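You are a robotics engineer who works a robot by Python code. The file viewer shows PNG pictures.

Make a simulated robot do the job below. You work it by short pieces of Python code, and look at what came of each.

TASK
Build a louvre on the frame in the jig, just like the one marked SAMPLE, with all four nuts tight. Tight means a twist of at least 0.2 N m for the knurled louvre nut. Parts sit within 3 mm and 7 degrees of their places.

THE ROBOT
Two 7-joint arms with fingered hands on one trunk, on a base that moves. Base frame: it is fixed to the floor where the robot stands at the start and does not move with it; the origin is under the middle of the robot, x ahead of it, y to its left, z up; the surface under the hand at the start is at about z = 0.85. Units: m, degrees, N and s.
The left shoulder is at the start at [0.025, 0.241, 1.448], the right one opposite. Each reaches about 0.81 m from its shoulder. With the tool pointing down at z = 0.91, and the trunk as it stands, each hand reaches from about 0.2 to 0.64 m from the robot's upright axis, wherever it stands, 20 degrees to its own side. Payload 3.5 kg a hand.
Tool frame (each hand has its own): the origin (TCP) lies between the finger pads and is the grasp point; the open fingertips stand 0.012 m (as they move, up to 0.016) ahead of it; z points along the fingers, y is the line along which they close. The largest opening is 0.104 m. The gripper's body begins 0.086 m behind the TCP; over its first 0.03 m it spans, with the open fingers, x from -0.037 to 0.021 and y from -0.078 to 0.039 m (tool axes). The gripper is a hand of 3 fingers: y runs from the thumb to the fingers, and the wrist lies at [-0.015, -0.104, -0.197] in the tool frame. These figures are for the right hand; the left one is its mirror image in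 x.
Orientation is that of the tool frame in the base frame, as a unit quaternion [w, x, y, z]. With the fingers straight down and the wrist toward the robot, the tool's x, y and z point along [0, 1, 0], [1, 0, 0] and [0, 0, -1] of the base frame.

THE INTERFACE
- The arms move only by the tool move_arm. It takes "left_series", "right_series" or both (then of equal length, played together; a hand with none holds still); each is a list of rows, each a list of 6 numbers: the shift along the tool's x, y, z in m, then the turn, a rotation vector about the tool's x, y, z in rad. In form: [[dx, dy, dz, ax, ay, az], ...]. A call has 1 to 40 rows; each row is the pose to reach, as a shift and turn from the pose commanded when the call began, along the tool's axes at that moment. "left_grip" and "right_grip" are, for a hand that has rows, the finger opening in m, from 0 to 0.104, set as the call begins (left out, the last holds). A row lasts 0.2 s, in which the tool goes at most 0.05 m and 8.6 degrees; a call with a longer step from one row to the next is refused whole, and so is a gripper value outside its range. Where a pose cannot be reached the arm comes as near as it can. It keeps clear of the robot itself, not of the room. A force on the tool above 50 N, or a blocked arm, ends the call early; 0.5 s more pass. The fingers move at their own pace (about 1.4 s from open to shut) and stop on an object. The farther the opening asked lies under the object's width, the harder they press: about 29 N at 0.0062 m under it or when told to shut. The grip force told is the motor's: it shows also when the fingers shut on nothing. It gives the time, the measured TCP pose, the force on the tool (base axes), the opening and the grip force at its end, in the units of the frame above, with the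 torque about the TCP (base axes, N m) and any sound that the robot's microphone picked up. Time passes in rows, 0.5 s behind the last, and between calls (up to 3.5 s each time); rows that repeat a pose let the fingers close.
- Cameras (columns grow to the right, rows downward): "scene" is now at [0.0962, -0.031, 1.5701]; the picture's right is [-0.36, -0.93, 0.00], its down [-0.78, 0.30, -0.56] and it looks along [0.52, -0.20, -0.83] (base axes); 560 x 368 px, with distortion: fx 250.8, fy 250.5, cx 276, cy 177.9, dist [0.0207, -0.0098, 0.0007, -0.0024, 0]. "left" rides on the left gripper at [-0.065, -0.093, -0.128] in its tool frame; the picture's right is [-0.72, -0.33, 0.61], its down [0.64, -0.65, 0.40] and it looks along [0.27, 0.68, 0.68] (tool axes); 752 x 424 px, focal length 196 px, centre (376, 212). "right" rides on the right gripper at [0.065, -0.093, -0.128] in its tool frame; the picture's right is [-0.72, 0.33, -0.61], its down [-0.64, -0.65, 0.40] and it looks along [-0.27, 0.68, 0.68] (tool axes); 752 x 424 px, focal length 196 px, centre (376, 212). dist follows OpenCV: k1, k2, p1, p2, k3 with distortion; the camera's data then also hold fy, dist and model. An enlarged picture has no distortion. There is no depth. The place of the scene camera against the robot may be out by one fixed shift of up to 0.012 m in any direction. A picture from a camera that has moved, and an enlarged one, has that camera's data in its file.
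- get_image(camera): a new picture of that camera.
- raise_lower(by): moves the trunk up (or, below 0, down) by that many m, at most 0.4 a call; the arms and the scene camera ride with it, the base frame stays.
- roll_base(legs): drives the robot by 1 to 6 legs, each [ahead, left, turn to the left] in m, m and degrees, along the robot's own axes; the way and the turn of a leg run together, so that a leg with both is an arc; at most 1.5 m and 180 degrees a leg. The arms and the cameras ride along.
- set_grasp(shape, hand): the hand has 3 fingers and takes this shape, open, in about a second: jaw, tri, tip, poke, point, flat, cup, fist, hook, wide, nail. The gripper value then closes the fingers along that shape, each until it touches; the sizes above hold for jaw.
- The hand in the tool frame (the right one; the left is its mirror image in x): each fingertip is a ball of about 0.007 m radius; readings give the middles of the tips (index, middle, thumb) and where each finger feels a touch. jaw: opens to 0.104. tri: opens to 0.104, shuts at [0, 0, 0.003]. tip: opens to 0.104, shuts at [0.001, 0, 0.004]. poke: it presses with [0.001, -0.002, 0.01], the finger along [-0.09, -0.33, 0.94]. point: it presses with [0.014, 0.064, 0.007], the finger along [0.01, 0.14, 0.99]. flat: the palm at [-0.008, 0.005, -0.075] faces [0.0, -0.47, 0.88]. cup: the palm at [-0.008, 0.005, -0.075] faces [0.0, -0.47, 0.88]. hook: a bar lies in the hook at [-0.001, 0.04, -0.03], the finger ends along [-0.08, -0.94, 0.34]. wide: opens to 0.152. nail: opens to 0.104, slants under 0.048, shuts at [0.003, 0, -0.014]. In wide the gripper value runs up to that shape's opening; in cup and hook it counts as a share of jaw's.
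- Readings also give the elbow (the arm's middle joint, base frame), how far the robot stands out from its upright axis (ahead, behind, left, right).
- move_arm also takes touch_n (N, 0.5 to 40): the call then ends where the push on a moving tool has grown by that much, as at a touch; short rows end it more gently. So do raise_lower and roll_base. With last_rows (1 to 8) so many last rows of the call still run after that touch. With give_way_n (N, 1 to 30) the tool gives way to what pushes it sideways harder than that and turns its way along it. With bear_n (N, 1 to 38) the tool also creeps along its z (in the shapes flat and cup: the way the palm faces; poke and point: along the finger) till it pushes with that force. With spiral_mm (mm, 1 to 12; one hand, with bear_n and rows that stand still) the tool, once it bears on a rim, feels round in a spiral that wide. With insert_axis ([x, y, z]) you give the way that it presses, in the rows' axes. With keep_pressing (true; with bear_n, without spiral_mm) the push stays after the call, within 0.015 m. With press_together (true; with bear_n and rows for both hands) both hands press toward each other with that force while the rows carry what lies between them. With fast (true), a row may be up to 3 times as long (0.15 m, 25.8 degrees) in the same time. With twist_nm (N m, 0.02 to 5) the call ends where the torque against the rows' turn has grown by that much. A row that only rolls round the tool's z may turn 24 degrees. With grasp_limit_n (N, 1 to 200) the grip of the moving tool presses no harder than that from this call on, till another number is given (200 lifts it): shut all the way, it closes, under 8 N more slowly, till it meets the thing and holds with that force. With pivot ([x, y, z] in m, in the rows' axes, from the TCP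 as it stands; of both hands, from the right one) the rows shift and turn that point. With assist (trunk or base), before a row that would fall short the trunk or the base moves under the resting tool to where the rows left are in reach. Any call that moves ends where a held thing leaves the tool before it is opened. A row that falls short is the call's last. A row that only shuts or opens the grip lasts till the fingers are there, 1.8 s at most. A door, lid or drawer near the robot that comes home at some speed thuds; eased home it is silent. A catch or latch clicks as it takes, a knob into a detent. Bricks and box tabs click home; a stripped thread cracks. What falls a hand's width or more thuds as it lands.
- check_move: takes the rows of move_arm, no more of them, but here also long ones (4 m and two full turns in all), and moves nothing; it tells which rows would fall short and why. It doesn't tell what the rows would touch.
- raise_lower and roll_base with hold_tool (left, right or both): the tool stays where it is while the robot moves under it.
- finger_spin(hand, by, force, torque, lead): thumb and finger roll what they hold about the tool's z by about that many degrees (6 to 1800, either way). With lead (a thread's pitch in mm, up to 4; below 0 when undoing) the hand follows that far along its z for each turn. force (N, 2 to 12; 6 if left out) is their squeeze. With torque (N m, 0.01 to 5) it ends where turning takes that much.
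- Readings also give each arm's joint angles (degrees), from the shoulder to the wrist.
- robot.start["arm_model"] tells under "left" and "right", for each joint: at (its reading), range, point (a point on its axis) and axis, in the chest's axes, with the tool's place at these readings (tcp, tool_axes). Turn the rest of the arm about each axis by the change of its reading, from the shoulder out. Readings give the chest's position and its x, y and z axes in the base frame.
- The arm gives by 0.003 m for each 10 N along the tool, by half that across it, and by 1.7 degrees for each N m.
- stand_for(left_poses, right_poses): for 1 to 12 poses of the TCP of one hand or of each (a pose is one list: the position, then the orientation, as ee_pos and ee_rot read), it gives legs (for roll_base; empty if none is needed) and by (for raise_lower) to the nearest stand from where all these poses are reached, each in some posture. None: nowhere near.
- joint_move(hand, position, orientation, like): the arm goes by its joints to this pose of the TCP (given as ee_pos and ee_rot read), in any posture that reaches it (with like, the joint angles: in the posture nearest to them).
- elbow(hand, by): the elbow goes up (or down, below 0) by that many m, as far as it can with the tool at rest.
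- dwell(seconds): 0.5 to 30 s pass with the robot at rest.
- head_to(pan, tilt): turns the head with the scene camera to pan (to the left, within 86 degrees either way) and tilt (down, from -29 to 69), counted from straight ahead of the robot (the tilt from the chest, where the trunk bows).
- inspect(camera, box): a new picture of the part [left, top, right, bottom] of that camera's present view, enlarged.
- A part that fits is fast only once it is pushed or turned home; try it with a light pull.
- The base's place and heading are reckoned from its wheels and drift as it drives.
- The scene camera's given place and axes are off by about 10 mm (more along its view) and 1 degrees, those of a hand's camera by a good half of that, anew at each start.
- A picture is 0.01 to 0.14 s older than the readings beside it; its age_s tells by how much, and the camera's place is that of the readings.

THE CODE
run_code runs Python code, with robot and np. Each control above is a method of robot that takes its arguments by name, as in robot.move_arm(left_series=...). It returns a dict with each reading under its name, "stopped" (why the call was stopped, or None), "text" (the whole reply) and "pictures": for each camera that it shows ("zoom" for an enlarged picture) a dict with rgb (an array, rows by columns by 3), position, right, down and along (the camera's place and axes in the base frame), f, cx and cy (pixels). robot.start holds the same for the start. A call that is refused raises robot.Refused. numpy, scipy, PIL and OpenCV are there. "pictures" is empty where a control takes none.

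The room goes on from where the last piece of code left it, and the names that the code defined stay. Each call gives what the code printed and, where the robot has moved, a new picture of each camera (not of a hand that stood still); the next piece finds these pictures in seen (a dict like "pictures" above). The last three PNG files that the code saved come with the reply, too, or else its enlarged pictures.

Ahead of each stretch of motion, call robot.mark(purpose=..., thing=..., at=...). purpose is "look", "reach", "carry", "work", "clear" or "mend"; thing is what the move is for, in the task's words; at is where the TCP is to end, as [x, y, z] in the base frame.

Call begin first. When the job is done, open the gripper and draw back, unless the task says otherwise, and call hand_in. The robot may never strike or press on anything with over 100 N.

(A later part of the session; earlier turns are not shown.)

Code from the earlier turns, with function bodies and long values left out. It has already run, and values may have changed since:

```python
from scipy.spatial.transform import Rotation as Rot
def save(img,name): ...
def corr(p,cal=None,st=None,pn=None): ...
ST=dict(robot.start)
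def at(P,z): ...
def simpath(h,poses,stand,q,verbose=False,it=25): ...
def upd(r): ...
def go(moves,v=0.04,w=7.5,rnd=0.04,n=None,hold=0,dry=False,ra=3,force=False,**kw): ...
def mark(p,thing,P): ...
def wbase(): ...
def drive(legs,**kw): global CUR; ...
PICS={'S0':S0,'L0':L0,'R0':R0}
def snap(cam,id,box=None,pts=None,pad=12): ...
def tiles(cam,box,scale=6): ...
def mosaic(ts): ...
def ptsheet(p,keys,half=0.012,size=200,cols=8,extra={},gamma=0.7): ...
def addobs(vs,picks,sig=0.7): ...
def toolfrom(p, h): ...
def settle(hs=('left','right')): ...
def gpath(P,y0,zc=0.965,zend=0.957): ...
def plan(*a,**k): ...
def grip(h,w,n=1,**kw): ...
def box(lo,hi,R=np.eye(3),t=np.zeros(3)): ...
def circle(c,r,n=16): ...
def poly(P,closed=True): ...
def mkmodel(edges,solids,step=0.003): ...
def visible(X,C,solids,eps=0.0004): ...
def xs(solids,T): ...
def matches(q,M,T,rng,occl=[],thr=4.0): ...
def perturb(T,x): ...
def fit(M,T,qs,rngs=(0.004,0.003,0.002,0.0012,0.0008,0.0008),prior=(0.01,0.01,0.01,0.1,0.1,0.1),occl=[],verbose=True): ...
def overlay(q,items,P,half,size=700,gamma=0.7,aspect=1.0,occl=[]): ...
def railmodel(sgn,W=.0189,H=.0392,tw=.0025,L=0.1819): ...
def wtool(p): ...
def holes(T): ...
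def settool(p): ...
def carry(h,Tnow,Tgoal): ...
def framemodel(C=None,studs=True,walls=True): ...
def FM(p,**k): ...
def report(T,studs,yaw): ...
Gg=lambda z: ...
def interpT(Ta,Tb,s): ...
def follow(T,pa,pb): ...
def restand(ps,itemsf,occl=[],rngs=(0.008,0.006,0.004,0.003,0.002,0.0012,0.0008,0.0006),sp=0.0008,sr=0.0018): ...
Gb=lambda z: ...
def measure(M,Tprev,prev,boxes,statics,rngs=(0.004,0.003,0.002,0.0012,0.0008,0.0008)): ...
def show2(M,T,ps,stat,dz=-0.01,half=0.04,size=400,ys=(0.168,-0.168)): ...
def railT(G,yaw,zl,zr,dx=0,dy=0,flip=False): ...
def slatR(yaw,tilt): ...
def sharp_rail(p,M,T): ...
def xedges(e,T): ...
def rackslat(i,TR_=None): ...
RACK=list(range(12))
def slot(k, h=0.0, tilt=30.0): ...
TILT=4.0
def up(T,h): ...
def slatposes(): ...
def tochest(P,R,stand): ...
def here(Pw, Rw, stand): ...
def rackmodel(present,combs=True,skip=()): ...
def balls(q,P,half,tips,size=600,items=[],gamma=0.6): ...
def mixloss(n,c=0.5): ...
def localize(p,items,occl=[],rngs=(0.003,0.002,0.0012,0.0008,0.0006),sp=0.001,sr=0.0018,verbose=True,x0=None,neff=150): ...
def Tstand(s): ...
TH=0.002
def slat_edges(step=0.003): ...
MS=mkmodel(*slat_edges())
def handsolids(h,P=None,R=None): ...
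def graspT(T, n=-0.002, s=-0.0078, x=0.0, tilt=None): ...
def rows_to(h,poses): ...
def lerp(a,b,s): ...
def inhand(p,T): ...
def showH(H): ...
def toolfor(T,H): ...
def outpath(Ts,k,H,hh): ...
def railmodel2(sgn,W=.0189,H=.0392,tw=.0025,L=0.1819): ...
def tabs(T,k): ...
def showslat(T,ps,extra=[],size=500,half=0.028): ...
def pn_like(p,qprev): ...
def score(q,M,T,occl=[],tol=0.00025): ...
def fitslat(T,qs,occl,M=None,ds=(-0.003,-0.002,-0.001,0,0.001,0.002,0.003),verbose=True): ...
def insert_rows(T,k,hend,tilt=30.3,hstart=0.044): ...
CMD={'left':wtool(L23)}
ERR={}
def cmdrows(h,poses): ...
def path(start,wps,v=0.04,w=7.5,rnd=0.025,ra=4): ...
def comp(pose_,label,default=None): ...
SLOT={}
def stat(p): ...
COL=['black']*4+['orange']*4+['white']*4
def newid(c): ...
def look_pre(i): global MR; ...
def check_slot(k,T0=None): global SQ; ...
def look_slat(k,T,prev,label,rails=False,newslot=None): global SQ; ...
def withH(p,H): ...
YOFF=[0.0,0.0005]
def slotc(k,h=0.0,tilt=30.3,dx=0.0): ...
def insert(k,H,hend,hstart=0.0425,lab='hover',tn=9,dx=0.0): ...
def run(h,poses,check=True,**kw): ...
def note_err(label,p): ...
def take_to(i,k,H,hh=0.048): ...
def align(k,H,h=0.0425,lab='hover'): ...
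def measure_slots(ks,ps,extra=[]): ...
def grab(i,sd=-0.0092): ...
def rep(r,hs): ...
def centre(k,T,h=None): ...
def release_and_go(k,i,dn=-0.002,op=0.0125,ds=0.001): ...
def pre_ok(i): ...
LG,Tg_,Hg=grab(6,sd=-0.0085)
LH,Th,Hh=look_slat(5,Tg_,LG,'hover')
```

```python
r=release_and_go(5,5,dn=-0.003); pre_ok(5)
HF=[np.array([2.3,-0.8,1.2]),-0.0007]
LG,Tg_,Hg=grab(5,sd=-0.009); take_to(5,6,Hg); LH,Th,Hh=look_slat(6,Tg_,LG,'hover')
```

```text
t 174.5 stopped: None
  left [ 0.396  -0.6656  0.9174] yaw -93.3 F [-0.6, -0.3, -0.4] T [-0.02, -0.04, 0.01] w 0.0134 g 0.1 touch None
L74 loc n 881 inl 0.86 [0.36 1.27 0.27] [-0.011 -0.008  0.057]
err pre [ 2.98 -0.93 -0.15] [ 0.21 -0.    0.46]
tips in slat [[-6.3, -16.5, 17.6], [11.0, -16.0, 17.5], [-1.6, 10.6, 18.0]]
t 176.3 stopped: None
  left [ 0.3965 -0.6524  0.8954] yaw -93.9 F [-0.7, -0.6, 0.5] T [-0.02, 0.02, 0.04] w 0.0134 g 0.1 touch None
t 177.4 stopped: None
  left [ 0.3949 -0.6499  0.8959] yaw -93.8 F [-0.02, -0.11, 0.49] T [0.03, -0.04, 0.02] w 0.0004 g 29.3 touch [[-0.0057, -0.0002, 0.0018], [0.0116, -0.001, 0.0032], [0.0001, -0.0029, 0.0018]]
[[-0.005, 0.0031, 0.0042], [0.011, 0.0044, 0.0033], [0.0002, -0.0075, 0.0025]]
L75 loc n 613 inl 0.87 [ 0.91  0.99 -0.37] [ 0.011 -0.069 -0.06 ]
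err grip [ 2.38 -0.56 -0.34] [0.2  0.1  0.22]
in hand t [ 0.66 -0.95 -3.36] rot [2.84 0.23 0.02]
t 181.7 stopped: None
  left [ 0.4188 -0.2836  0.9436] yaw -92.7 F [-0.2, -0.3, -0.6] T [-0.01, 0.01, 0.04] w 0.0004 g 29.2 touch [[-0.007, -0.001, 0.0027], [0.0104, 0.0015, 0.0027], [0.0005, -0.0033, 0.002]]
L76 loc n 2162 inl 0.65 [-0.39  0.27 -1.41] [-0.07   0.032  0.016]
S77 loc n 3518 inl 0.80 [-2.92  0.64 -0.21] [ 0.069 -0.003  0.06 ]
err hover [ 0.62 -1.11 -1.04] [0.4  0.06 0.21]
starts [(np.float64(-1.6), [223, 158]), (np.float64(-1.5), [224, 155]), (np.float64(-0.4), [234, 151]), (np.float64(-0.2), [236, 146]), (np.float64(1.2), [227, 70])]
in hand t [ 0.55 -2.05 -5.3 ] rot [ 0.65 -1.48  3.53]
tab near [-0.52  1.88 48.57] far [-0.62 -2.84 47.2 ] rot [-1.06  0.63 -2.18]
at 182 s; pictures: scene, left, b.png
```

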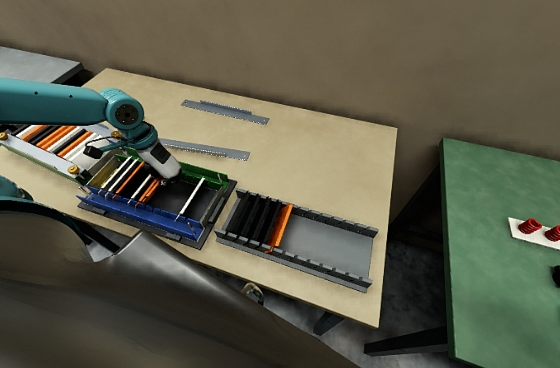

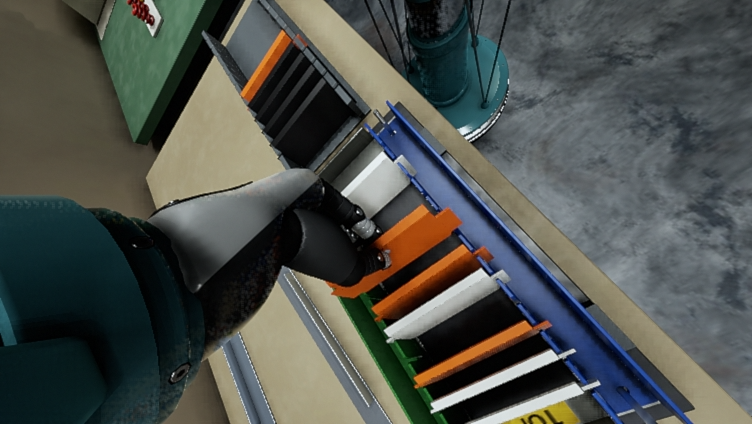

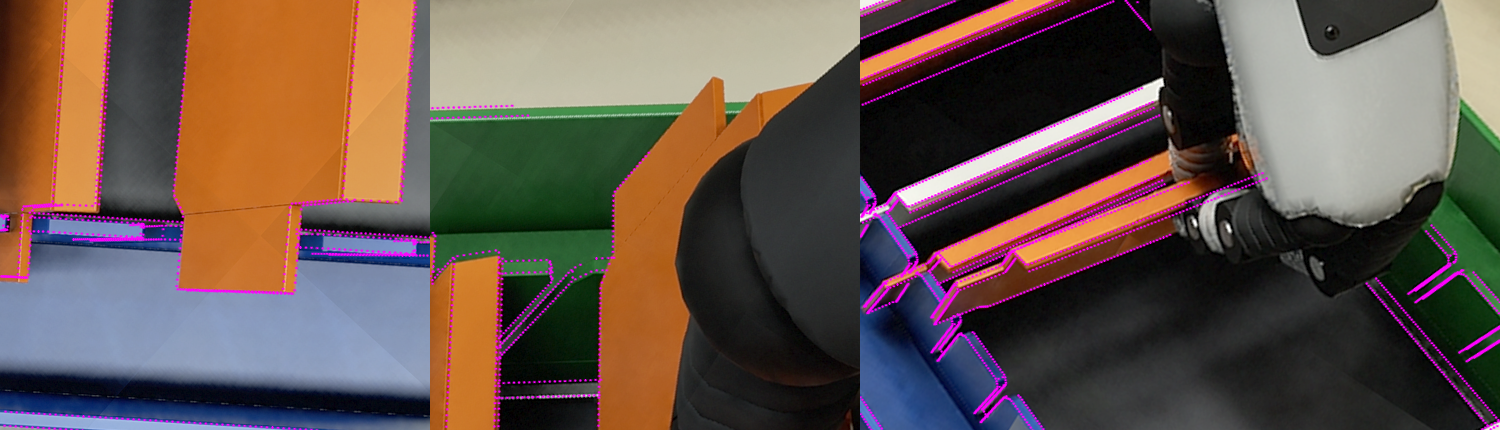

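```python
r=insert(6,Hh,0.005); LI,Ti,Hi=look_slat(6,Th,LH,'in')
```

```text
t 184.5 stopped: None
  left [ 0.4209 -0.2622  0.9076] yaw -90.8 F [0.6, -2.2, -1.5] T [-0.05, 0.0, -0.02] w 0.0004 g 29.5 touch [[-0.0062, -0.0012, 0.0032], [0.0098, -0.0002, 0.0032], [-0.0001, -0.0025, 0.0014]]
L78 loc n 2046 inl 0.65 [ 0.01 -0.17  0.71] [-0.08   0.02  -0.077]
S79 loc n 3369 inl 0.80 [-2.86  0.62 -0.48] [ 0.082 -0.006  0.068]
err in [ 0.89 -1.71  1.19] [ 0.   -0.01  0.42]
starts [(np.float64(-1.6), [177, 175]), (np.float64(-1.6), [177, 174]), (np.float64(-1.2), [179, 134]), (np.float64(0.7), [175, 104]), (np.float64(2.0), [168, 105])]
in hand t [ 0.54 -2.55 -6.57] rot [-1.12 -0.54  3.73]
tab near [ 0.99 -0.65  7.54] far [ 0.97 -0.06  9.53] rot [-1.86 -0.92  0.27]
at 185 s; pictures: scene, left, b.png
```

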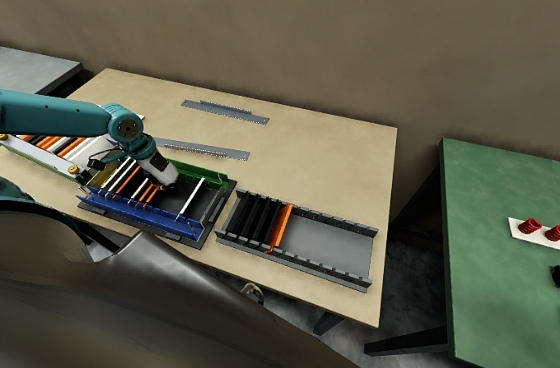

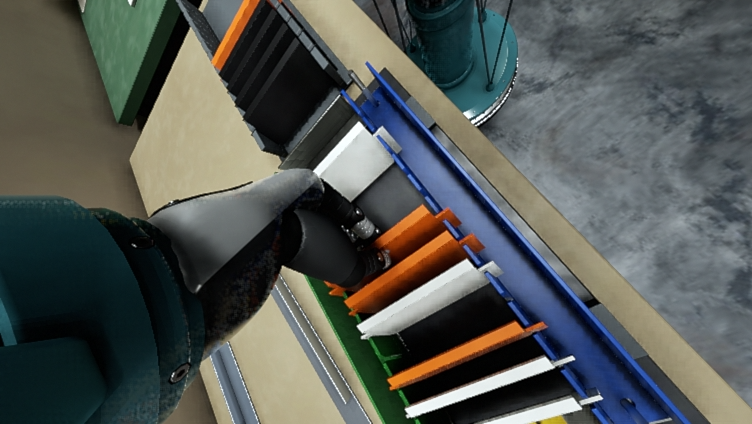

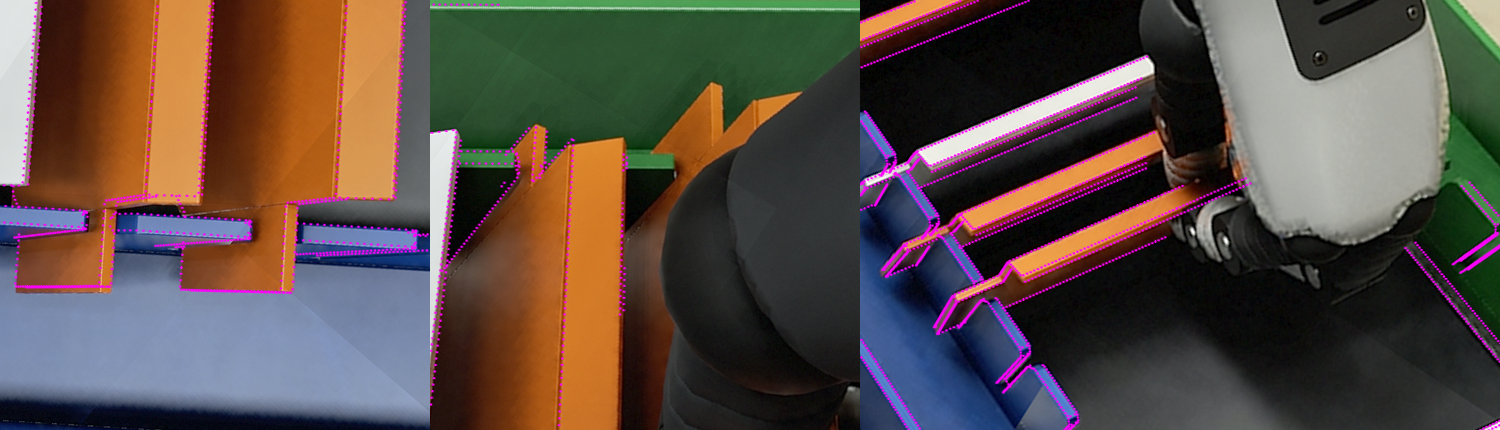

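```python
r=release_and_go(6,4,dn=-0.003); pre_ok(4)
HF=[np.array([2.3,-0.9,1.5]),-0.001]
LG,Tg_,Hg=grab(4,sd=-0.0095); take_to(4,9,Hg); LH,Th,Hh=look_slat(9,Tg_,LG,'hover')
```

```text
t 188.7 stopped: None
  left [ 0.3969 -0.6366  0.9198] yaw -93.7 F [-1.0, -0.4, -0.3] T [0.0, 0.0, 0.03] w 0.0113 g 0.0 touch None
L80 loc n 845 inl 0.85 [-0.18 -0.02  0.62] [-0.016 -0.011 -0.016]
err pre [ 3.14 -1.35  1.03] [ 0.16 -0.01  0.45]
tips in slat [[-6.6, -16.1, 19.9], [11.2, -15.4, 21.1], [-0.5, 10.5, 18.9]]
t 190.5 stopped: None
  left [ 0.399  -0.6208  0.8945] yaw -93.7 F [-0.8, -0.2, 0.2] T [0.02, 0.0, 0.02] w 0.0113 g 0.1 touch None
t 191.5 stopped: None
  left [ 0.3988 -0.6199  0.8958] yaw -93.7 F [-0.29, 0.2, 0.29] T [0.01, 0.01, 0.03] w 0.0 g 29.3 touch [[-0.0055, -0.0008, 0.0035], [0.0093, -0.0007, 0.0029], [0.0003, -0.0028, 0.0027]]
[[-0.0061, 0.0043, 0.0045], [0.0102, 0.0045, 0.0029], [0.0002, -0.0091, 0.0038]]
L81 loc n 578 inl 0.85 [ 1.24  0.93 -0.3 ] [ 0.017 -0.107  0.009]
err grip [ 2.3  -1.08 -0.23] [ 0.14 -0.08  0.39]
in hand t [ 0.77 -1.79 -4.77] rot [3.61 0.07 0.03]
t 195.2 stopped: None
  left [ 0.4152 -0.357   0.9451] yaw -92.3 F [-0.4, 0.2, 0.0] T [0.04, -0.01, 0.01] w 0.0 g 29.1 touch [[-0.0062, -0.0015, 0.004], [0.0117, -0.0005, 0.0024], [-0.0002, -0.0018, 0.0025]]
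L82 loc n 1685 inl 0.69 [ 0.33  0.68 -0.51] [ 0.008 -0.08  -0.105]
S83 loc n 3759 inl 0.79 [-2.65  0.32 -0.59] [0.104 0.012 0.065]
err hover [ 1.86 -0.87 -0.32] [ 0.26 -0.04  0.3 ]
starts [(np.float64(-2.3), [190, 147]), (np.float64(-1.4), [229, 130]), (np.float64(-1.1), [234, 125]), (np.float64(0.2), [239, 78]), (np.float64(1.5), [233, 73])]
in hand t [ 1.08 -1.81 -7.96] rot [2.1  0.37 1.51]
tab near [ 2.55  0.84 49.22] far [ 2.51  1.72 52.07] rot [-0.04 -1.31  0.41]
at 195 s; pictures: scene, left, b.png
```

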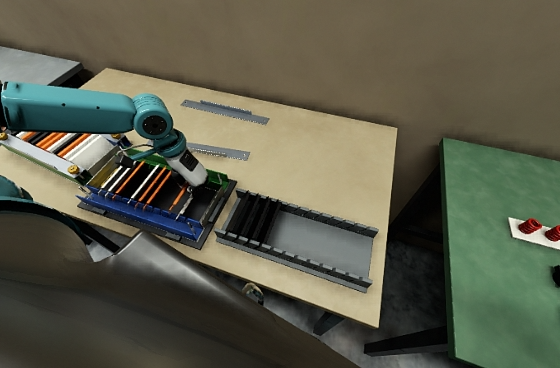

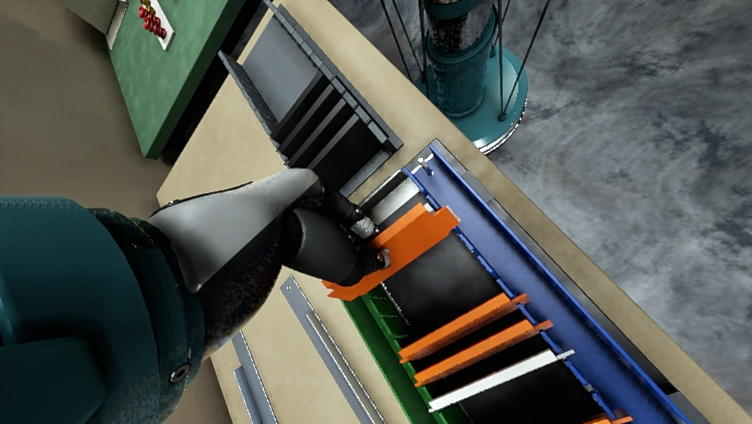

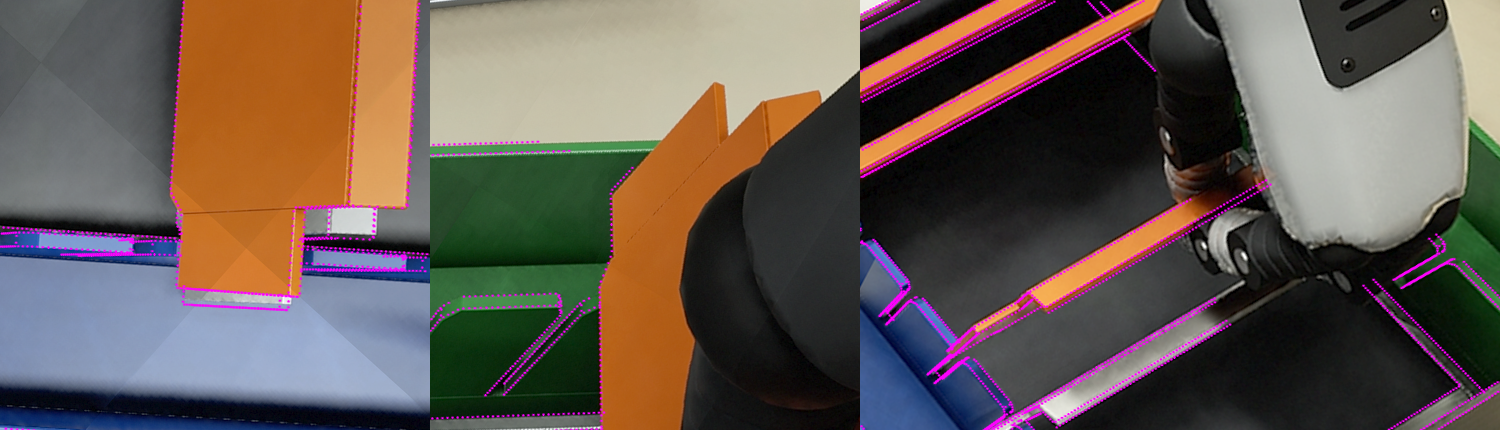

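```python
r=insert(9,Hh,0.0175,tn=7); LI,Ti,Hi=look_slat(9,Th,LH,'in')
Pt,Rt=wtool(LI); tips=np.array(ST['left_fingertips'])@Rt.T+Pt; T9=slot(9); print(((tips-T9[1])@T9[0]*1000).round(1))
```

```text
t 197.9 stopped: stopped in row 10 (left hand): the force on the tool changed by as much as was asked; the commanded pose now lies on the row's line, as far along as the tool got
  left [ 0.4134 -0.3436  0.9184] yaw -91.7 F [-0.6, 1.2, 1.6] T [-0.05, -0.04, 0.01] w 0.0 g 28.9 touch [[-0.0059, -0.0014, 0.0031], [0.0128, -0.0008, 0.002], [0.0009, -0.0015, 0.0023]]
L84 loc n 1742 inl 0.67 [-0.02  1.74 -0.92] [-0.066 -0.021 -0.159]
S85 loc n 3698 inl 0.78 [-2.2   0.44 -0.82] [0.113 0.031 0.069]
command reset
err in [ 1.86 -0.87 -0.32] [ 0.06 -0.23  0.32]
starts [(np.float64(-2.2), [217, 145]), (np.float64(-1.6), [220, 130]), (np.float64(-0.8), [223, 107]), (np.float64(0.3), [230, 74]), (np.float64(1.9), [227, 71])]
in hand t [ 1.03 -2.47 -8.69] rot [1.52 0.61 1.38]
tab near [-0.43  0.2  21.98] far [-0.44  1.25 22.84] rot [-0.46 -0.4   0.49]
[[-8.2 -5.1  9.1]
 [ 9.5 -5.5 12. ]
 [-2.4  4.6 11.2]]
at 198 s; pictures: scene, left, b.png
```

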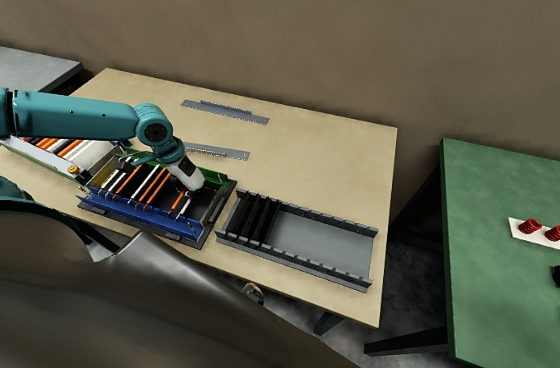

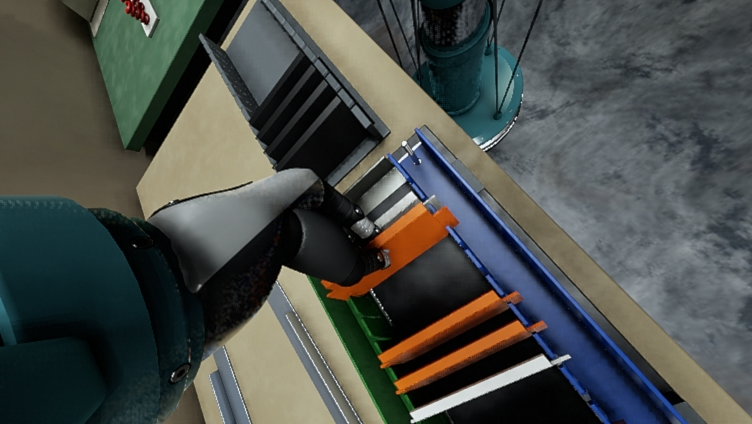

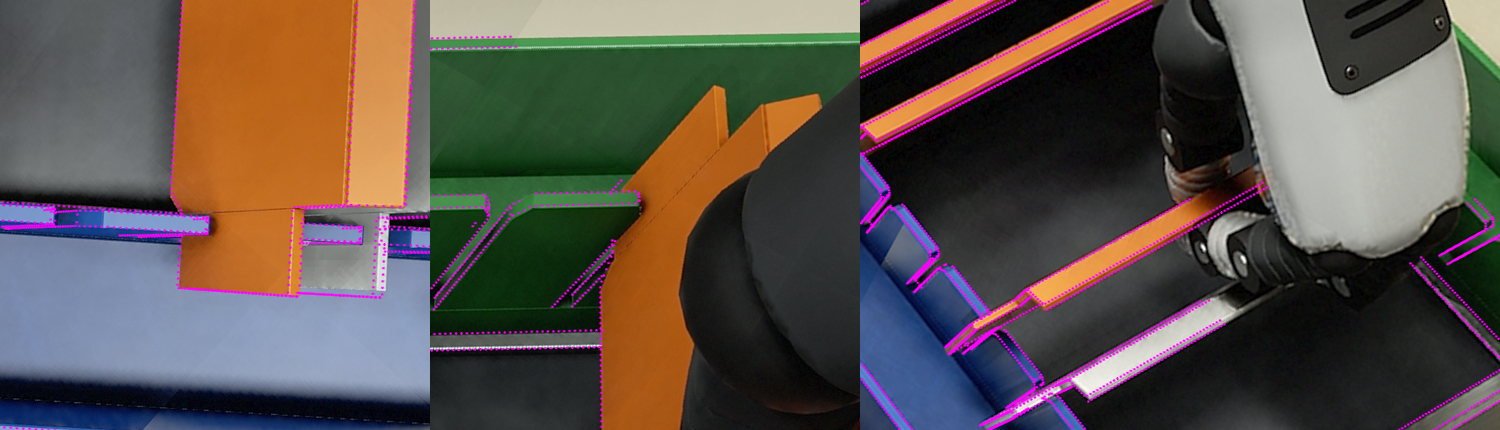

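```python
import inspect as _i
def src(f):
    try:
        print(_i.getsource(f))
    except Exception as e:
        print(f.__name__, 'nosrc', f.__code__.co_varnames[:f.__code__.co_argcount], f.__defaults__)
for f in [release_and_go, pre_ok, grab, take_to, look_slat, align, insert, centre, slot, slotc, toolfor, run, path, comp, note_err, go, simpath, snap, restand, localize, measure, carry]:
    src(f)
print(CMD, SLOT.keys(), RACK)
```

```text
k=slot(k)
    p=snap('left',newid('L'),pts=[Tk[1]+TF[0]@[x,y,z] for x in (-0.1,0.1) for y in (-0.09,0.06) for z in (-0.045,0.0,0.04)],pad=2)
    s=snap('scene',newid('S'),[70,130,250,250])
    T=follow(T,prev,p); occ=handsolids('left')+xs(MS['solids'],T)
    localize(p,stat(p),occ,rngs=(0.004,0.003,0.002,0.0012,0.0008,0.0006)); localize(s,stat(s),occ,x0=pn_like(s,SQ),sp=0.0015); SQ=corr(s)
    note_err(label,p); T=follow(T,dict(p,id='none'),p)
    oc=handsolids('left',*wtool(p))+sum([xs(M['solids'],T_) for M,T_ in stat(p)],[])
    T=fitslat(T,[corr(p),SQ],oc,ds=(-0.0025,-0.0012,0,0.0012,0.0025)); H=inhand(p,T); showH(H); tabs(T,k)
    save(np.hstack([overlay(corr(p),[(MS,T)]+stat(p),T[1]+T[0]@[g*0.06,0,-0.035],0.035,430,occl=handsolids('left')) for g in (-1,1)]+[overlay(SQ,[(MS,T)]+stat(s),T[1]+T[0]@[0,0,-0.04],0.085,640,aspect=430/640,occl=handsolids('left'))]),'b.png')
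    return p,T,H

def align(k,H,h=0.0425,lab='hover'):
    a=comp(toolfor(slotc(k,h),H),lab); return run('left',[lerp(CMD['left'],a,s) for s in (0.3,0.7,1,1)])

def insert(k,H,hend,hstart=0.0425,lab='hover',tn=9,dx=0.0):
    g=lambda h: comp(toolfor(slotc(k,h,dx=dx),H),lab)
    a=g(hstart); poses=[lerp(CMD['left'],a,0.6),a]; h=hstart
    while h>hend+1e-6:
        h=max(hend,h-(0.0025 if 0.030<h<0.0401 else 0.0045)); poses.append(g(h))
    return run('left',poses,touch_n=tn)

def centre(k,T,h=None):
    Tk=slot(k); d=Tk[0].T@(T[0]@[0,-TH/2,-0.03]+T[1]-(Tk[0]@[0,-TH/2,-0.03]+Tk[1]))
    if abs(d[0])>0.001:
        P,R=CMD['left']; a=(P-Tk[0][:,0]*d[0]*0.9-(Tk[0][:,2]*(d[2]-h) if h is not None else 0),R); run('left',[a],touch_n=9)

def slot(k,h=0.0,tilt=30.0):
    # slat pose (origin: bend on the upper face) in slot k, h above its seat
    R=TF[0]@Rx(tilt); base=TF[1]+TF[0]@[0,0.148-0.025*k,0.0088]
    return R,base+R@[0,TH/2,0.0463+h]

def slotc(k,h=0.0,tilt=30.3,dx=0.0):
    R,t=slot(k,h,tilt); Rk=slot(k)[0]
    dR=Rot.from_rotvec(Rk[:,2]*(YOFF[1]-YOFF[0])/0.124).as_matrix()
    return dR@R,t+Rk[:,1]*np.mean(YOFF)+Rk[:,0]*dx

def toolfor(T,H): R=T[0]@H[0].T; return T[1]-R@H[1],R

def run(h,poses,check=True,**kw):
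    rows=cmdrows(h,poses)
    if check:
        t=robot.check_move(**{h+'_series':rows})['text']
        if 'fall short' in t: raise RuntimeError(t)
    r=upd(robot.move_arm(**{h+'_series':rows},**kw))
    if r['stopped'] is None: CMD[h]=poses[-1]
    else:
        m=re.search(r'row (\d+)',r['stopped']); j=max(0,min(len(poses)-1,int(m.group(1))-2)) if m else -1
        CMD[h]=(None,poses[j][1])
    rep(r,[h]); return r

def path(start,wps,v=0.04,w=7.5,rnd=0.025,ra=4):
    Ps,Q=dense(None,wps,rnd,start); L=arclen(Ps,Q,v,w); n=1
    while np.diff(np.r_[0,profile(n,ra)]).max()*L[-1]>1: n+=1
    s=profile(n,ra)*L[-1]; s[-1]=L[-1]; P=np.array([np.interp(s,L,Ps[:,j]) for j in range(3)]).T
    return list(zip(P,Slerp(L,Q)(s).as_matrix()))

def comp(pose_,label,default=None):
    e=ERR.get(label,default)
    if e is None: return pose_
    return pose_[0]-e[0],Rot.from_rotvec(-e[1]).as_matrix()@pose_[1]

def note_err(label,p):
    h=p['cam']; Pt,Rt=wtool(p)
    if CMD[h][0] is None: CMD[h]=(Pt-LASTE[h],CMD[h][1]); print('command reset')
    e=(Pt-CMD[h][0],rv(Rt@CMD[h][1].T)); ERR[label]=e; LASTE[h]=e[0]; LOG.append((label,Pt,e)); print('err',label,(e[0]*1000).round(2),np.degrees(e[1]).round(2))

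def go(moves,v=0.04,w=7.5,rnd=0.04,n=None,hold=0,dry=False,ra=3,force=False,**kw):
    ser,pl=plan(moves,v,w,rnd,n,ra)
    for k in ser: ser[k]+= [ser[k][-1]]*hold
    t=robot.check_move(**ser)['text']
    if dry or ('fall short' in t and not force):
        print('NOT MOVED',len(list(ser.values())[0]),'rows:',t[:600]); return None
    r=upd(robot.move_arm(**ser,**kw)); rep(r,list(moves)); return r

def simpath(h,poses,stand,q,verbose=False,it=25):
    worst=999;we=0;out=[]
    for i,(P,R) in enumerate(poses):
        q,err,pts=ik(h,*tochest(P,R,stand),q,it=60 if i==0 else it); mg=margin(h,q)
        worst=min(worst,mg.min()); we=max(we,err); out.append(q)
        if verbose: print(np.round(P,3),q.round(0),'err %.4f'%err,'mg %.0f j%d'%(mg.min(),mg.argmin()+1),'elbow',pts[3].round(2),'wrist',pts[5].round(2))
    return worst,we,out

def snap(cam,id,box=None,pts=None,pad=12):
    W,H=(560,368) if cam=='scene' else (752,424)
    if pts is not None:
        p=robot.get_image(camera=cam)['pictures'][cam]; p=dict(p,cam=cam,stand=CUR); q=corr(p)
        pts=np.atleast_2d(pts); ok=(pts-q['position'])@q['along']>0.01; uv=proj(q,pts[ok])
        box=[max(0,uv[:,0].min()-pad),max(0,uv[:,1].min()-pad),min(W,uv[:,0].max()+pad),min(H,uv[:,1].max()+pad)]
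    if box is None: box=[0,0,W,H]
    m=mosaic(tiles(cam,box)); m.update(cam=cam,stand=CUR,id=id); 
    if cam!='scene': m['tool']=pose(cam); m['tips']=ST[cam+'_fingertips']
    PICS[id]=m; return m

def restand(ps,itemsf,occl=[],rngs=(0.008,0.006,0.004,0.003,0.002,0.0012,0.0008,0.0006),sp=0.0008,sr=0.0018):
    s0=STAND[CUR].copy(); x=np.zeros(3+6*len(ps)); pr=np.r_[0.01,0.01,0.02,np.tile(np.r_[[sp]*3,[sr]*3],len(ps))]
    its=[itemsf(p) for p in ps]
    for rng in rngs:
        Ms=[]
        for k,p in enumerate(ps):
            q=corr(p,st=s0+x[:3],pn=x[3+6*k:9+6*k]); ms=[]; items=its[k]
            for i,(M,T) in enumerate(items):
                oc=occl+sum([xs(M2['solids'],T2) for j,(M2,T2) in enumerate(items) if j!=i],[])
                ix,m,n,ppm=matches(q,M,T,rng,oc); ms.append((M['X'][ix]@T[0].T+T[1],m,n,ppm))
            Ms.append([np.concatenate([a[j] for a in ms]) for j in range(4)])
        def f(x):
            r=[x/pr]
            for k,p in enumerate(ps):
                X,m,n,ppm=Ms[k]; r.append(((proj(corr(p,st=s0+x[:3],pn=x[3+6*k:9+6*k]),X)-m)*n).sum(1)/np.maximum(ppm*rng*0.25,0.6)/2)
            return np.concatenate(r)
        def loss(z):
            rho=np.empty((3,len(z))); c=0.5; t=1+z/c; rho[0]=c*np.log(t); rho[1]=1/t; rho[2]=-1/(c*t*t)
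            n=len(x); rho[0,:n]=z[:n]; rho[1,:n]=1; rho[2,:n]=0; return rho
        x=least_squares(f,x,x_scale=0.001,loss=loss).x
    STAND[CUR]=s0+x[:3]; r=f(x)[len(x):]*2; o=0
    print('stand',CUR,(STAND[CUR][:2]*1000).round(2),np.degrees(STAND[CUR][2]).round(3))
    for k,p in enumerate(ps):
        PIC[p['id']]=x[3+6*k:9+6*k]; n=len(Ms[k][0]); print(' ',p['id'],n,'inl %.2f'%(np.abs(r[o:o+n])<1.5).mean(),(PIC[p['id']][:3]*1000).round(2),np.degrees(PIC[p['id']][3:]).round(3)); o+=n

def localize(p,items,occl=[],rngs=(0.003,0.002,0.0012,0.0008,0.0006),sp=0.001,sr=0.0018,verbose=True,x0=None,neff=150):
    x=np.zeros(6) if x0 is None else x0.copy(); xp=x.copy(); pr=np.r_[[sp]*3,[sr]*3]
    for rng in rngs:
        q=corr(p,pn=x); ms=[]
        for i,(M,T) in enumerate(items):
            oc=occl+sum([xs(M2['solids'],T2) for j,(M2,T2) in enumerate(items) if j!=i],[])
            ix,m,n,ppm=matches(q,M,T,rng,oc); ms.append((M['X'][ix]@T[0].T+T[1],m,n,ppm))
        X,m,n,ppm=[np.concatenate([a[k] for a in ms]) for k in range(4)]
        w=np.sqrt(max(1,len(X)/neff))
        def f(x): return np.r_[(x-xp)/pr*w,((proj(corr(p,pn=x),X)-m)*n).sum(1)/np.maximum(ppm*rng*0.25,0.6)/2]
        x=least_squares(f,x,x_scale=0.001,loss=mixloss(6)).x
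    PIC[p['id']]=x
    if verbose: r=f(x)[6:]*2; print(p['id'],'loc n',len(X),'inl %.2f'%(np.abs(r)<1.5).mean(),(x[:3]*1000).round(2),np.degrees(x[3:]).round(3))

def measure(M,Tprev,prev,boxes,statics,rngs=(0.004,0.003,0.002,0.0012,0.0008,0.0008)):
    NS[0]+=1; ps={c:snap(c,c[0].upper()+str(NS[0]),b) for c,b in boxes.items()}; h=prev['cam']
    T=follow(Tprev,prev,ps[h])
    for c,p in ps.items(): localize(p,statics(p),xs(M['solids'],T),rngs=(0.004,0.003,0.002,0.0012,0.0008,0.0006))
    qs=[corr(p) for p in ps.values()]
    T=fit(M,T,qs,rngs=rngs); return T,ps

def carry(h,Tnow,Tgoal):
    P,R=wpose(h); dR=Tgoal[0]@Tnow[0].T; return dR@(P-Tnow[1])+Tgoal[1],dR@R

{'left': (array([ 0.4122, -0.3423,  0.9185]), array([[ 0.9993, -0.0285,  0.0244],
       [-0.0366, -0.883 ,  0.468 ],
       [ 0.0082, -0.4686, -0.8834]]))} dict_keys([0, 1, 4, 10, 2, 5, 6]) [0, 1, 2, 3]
at 198 s; pictures: none, as the robot has not moved
```

```python
a=robot.get_image(camera='left')['pictures']['left']['rgb']; b=robot.get_image(camera='scene')['pictures']['scene']['rgb']
from PIL import Image
save(np.array(Image.fromarray(a).resize((1504,848),Image.BICUBIC)),'a.png')
s=robot.inspect(camera='scene',box=[70,130,250,250])['pictures']['zoom']['rgb']; save(s,'b.png')
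print({k:v for k,v in ST.items() if 'left' in k})
```

```text
{'left_ee_pos': [0.4153, -0.345, 0.9214], 'left_ee_rot': [-0.241, 0.97, -0.014, 0.009], 'left_wrist_force': [-0.6, 1.2, 1.6], 'left_wrist_torque': [-0.05, -0.04, 0.01], 'left_width': 0.0, 'left_grip_force': 28.9, 'left_shape': 'jaw', 'left_fingertips': [[-0.0065, 0.003, 0.0048], [0.0111, 0.0041, 0.0019], [-0.0004, -0.0064, 0.0024]], 'left_joint angles': [39.7, 82.2, -73.1, 107.2, 79.2, -52.4, -52.2], 'left_elbow': [0.2414, -0.2034, 1.2966], 'trunk travel left (down, up)': [-0.442, 0.312], "left joints allow a turn about the tool's z of": [170.0, -140.0], 'left_mean force': [-0.29, 0.2, 0.29], 'left_touch': [[-0.0059, -0.0014, 0.0031], [0.0128, -0.0008, 0.002], [0.0009, -0.0015, 0.0023]], 'stopped in row 9 (left hand)': "the force on the tool changed by as much as was asked; the commanded pose now lies on the row's line, as far along as the tool got", 'stopped in row 6 (left hand)': "the force on the tool changed by as much as was asked; the commanded pose now lies on the row's line, as far along as the tool got", 'stopped in row 10 (left hand)': "the force on the tool changed by as much as was asked; the commanded pose now lies on the row's line, as far along as the tool got"}
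at 198 s; pictures: a.png, b.png
```

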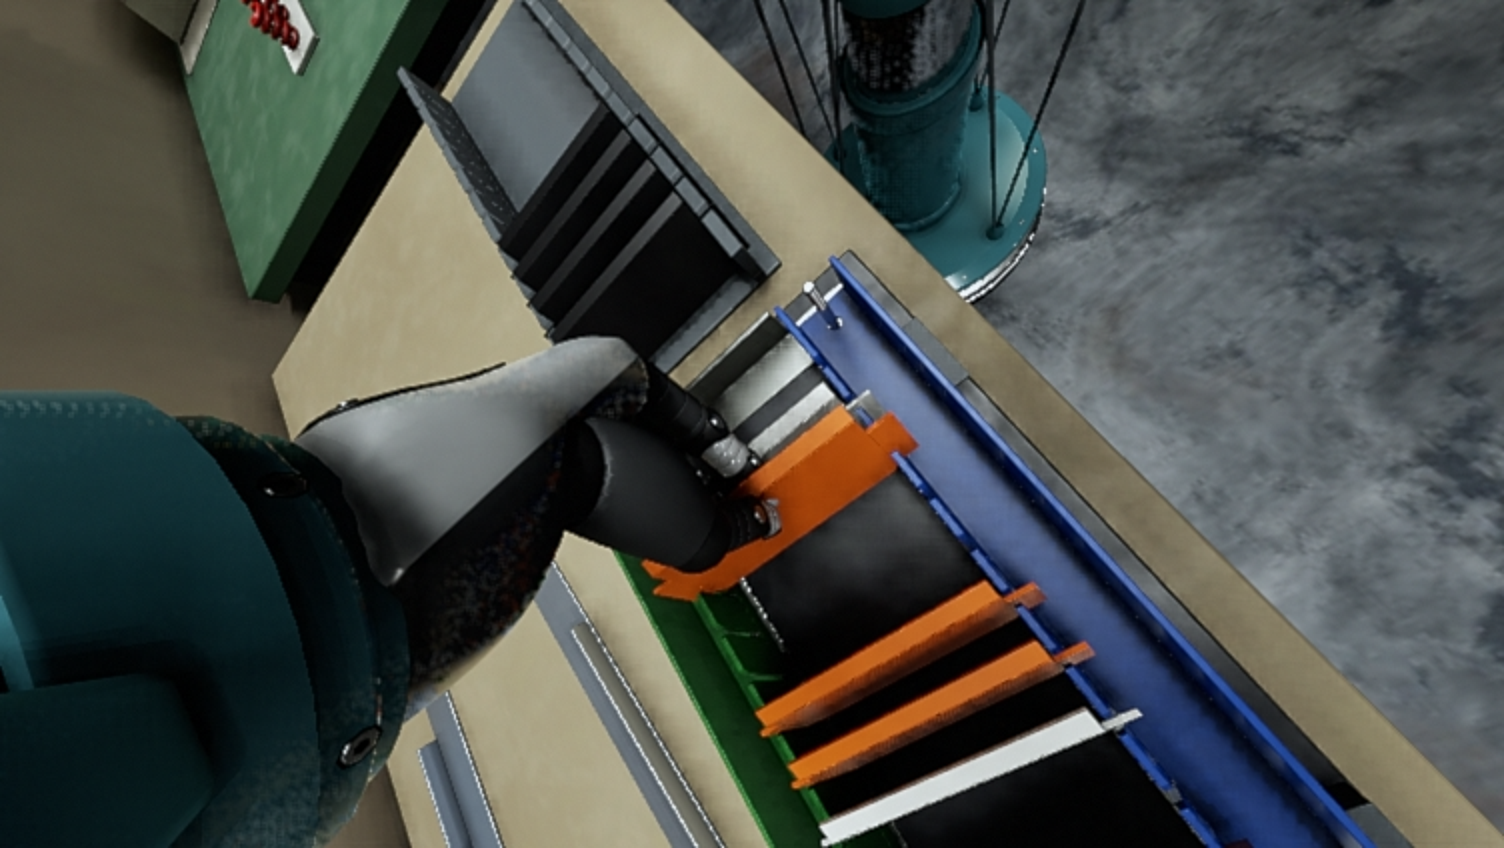

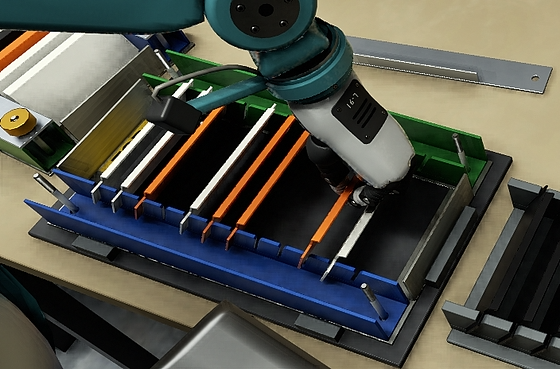

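```python
np.set_printoptions(suppress=True,precision=4,linewidth=160)
print(type(MS['solids']),len(MS['solids']))
for s_ in MS['solids']: print(s_)
print(TH,TILT,HF,YOFF)
print(slot(9)); print(Ti); print(Hi); print(wtool(LI)); print(CMD['left'])
print({k:(np.round(v[0]*1000,1),np.degrees(v[1]).round(2)) for k,v in ERR.items()})
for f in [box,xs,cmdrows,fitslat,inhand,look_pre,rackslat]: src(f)
```

```text
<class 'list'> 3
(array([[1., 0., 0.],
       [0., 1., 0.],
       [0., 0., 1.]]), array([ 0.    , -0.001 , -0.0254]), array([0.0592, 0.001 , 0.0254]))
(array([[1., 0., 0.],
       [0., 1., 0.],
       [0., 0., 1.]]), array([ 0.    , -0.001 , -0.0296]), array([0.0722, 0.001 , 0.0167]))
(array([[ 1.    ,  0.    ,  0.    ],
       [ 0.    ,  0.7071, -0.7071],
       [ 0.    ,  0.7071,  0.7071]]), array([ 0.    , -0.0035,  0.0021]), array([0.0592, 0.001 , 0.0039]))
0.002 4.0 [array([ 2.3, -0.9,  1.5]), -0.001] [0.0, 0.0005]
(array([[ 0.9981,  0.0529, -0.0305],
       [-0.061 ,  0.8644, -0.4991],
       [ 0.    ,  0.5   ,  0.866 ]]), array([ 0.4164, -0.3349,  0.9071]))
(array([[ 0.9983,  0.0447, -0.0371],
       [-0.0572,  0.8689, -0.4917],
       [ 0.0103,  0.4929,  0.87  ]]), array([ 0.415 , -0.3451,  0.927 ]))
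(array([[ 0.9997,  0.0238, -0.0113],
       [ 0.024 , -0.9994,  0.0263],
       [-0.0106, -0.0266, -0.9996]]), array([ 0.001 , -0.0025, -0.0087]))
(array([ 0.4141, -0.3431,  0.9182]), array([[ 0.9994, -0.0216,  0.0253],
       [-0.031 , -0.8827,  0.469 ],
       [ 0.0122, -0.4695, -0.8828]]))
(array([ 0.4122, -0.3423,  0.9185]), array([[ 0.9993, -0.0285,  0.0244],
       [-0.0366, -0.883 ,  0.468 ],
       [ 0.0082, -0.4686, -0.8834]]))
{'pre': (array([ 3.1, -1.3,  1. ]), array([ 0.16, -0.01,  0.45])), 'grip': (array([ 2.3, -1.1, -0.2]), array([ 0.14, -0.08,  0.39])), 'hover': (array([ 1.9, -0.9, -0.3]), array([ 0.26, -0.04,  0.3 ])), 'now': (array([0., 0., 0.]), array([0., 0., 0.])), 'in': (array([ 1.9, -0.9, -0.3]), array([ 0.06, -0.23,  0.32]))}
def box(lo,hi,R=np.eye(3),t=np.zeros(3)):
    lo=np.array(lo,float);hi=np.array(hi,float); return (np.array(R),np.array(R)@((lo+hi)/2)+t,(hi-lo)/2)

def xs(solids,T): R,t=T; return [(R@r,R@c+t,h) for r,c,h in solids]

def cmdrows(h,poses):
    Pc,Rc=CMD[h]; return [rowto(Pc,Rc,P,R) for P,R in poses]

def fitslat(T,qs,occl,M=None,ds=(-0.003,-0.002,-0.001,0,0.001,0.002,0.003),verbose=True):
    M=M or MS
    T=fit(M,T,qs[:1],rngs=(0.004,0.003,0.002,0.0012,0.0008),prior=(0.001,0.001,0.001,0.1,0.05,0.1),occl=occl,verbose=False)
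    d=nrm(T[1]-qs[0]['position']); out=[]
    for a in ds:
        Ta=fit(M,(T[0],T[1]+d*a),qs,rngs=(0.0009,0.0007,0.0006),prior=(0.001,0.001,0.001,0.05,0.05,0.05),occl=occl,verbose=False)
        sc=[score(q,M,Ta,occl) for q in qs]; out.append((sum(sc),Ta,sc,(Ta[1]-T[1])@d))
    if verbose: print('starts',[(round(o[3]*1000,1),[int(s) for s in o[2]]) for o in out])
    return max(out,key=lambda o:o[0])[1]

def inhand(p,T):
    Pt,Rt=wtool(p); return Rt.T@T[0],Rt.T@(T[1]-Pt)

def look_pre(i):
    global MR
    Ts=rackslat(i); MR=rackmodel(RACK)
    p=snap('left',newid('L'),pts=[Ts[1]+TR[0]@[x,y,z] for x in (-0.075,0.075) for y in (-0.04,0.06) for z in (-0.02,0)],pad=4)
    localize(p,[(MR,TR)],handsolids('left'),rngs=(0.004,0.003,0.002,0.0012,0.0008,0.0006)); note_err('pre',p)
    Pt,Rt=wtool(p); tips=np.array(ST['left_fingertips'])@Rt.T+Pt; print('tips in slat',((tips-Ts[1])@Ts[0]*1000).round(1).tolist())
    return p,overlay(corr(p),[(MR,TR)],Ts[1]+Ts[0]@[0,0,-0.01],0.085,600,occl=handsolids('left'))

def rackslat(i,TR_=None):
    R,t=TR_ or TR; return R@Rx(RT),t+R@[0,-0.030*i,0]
at 198 s; pictures: none, as the robot has not moved
```

```python
def loosen(k,dn=0.0035,ds=0.004,op=0.005):
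    Pc,Rc=CMD['left']; Rk=slot(k)[0]; a=(Pc+Rk[:,1]*dn+Rk[:,2]*0.0005,Rc); b=(Pc+Rk[:,1]*(dn-0.0005)+Rk[:,2]*ds,Rc)
    mark('clear','slat',slot(k)[1]+Rk[:,2]*0.04)
    return run('left',[a,a,b],left_grip=op)
P0=CMD['left']
r=loosen(9); print(ST['left_fingertips'],r.get('left_touch'),r['text'][-300:])
LI2,Ti2,Hi2=look_slat(9,Ti,dict(LI),'in2')
```

```text
t 199.0 stopped: None
  left [ 0.415  -0.343   0.9228] yaw -91.6 F [-0.4, 0.9, 0.1] T [-0.02, -0.02, 0.01] w 0.0074 g 5.9 touch None
[[-0.006, 0.0071, 0.004], [0.0114, 0.0067, 0.0024], [0.0001, -0.0096, 0.002]] None -140.0]
trunk travel left (down, up): [-0.442, 0.312]
robot x, y, heading: [0.0255, -0.6972, -14.9]
stands out: [0.418, 0.24, 0.599, 0.606]
chest position: [0.0393, -0.7023, 1.3475]
chest axes: [[0.9657, -0.256, -0.0422], [0.2563, 0.9666, 0.0], [0.0408, -0.0108, 0.9991]]
head pan, tilt: [30.0, 54.0]
L86 loc n 1688 inl 0.67 [ 0.72  0.57 -1.44] [-0.073 -0.068 -0.156]
S87 loc n 3701 inl 0.78 [-2.43  0.12 -0.96] [0.131 0.023 0.07 ]
err in2 [ 2.56 -1.34 -1.25] [ 0.19 -0.15  0.35]
starts [(np.float64(-2.2), [157, 104]), (np.float64(-1.2), [160, 112]), (np.float64(0.2), [157, 117]), (np.float64(1.7), [152, 100]), (np.float64(2.1), [152, 98])]
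in hand t [ 1.32  4.22 -5.07] rot [ 7.28 -1.29  2.53]
tab near [-0.72  1.64 24.22] far [-0.78  0.05 20.86] rot [ 5.42  1.55 -0.74]
at 199 s; pictures: scene, left, b.png
```

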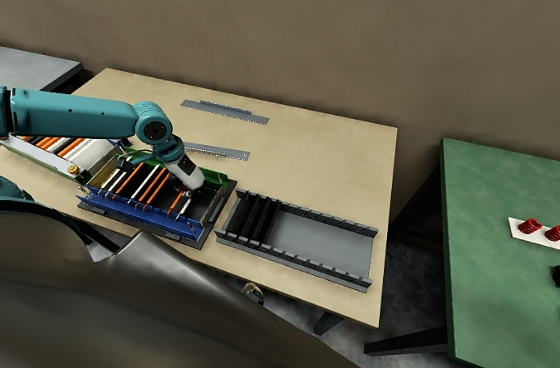

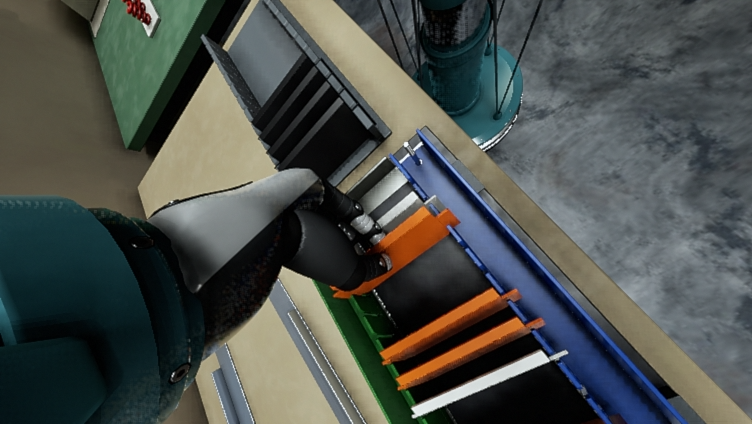

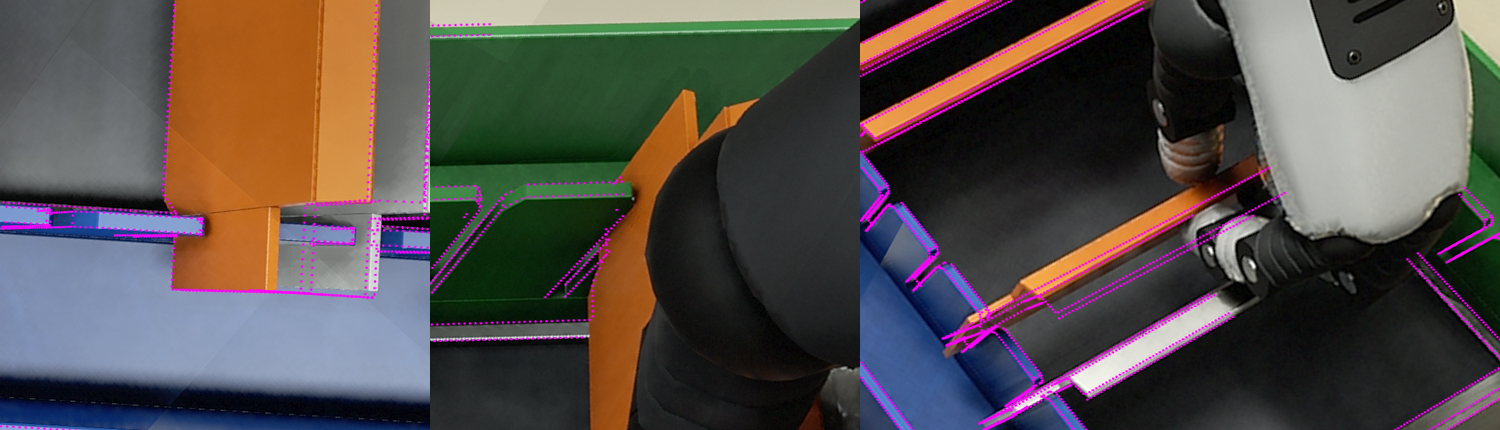

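```python
def refit(k,p,s,hs=np.arange(0,0.034,0.002),tilts=(24,27,30,33,36),dxs=(0,)):
    qs=[corr(p),corr(s)]; oc=handsolids('left',*wtool(p))+sum([xs(M['solids'],T_) for M,T_ in stat(p)],[])
    c=[]
    for h in hs:
        for t in tilts:
            for dx in dxs:
                R0,t0=slotc(k,h,30,dx); piv=slot(k)[1]+slot(k)[0]@[0,-0.001,-0.0463+max(h,0.0)+0.004]
                dR=Rot.from_rotvec(R0[:,0]*np.radians(t-30)).as_matrix(); T=(dR@R0,dR@(t0-piv)+piv)
                c.append((sum(score(q,MS,T,oc) for q in qs),h,t,T))
    c.sort(key=lambda a:-a[0]); out=[]
    for sc,h,t,T in c[:6]:
        T=fit(MS,T,qs,rngs=(0.002,0.0012,0.0008,0.0006),prior=(0.001,0.001,0.001,0.05,0.05,0.05),occl=oc,verbose=False)
        out.append((sum(score(q,MS,T,oc) for q in qs),T)); print(round(sc),round(h,3),t,'->',round(out[-1][0]),end=' '); tabs(T,k)
    T=max(out,key=lambda a:a[0])[1]
    save(np.hstack([overlay(qs[0],[(MS,T)]+stat(p),T[1]+T[0]@[g*0.06,0,-0.025],0.035,430,occl=handsolids('left')) for g in (-1,1)]+[overlay(qs[1],[(MS,T)]+stat(s),T[1]+T[0]@[0,0,-0.04],0.085,640,aspect=430/640,occl=handsolids('left'))]),'b.png')
    return T
Ti2=refit(9,LI2,PICS['S87']); Pt,Rt=wtool(LI2); tips=np.array(ST['left_fingertips'])@Rt.T+Pt; print('tips in slat',((tips-Ti2[1])@Ti2[0]*1000).round(1).tolist()); print('tips in seat',((tips-slot(9)[1])@slot(9)[0]*1000).round(1).tolist())
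```

```text
234 0.018 27 -> 373 tab near [-0.73 -0.76 19.65] far [-0.75 -0.29 17.62] rot [-4.41  0.94  0.22]
222 0.02 27 -> 374 tab near [-0.73 -0.76 19.66] far [-0.75 -0.28 17.65] rot [-4.42  0.93  0.22]
217 0.022 36 -> 256 tab near [-0.73  0.32 22.49] far [-0.78 -0.1  19.14] rot [ 6.13  1.55 -0.2 ]
212 0.03 27 -> 265 tab near [-0.37  0.46 30.53] far [-0.38  1.1  29.87] rot [-2.11  0.3   0.3 ]
210 0.022 27 -> 373 tab near [-0.73 -0.76 19.66] far [-0.74 -0.29 17.65] rot [-4.41  0.93  0.22]
201 0.028 27 -> 267 tab near [-0.38  0.44 29.89] far [-0.39  1.18 29.21] rot [-2.12  0.31  0.34]
tips in slat [[-6.8, -9.5, -5.8], [10.6, -8.7, -4.0], [-1.2, 7.2, -3.0]]
tips in seat [[-6.8, -7.0, 13.5], [10.6, -5.9, 15.0], [-1.2, 10.0, 14.9]]
at 199 s; pictures: b.png
```

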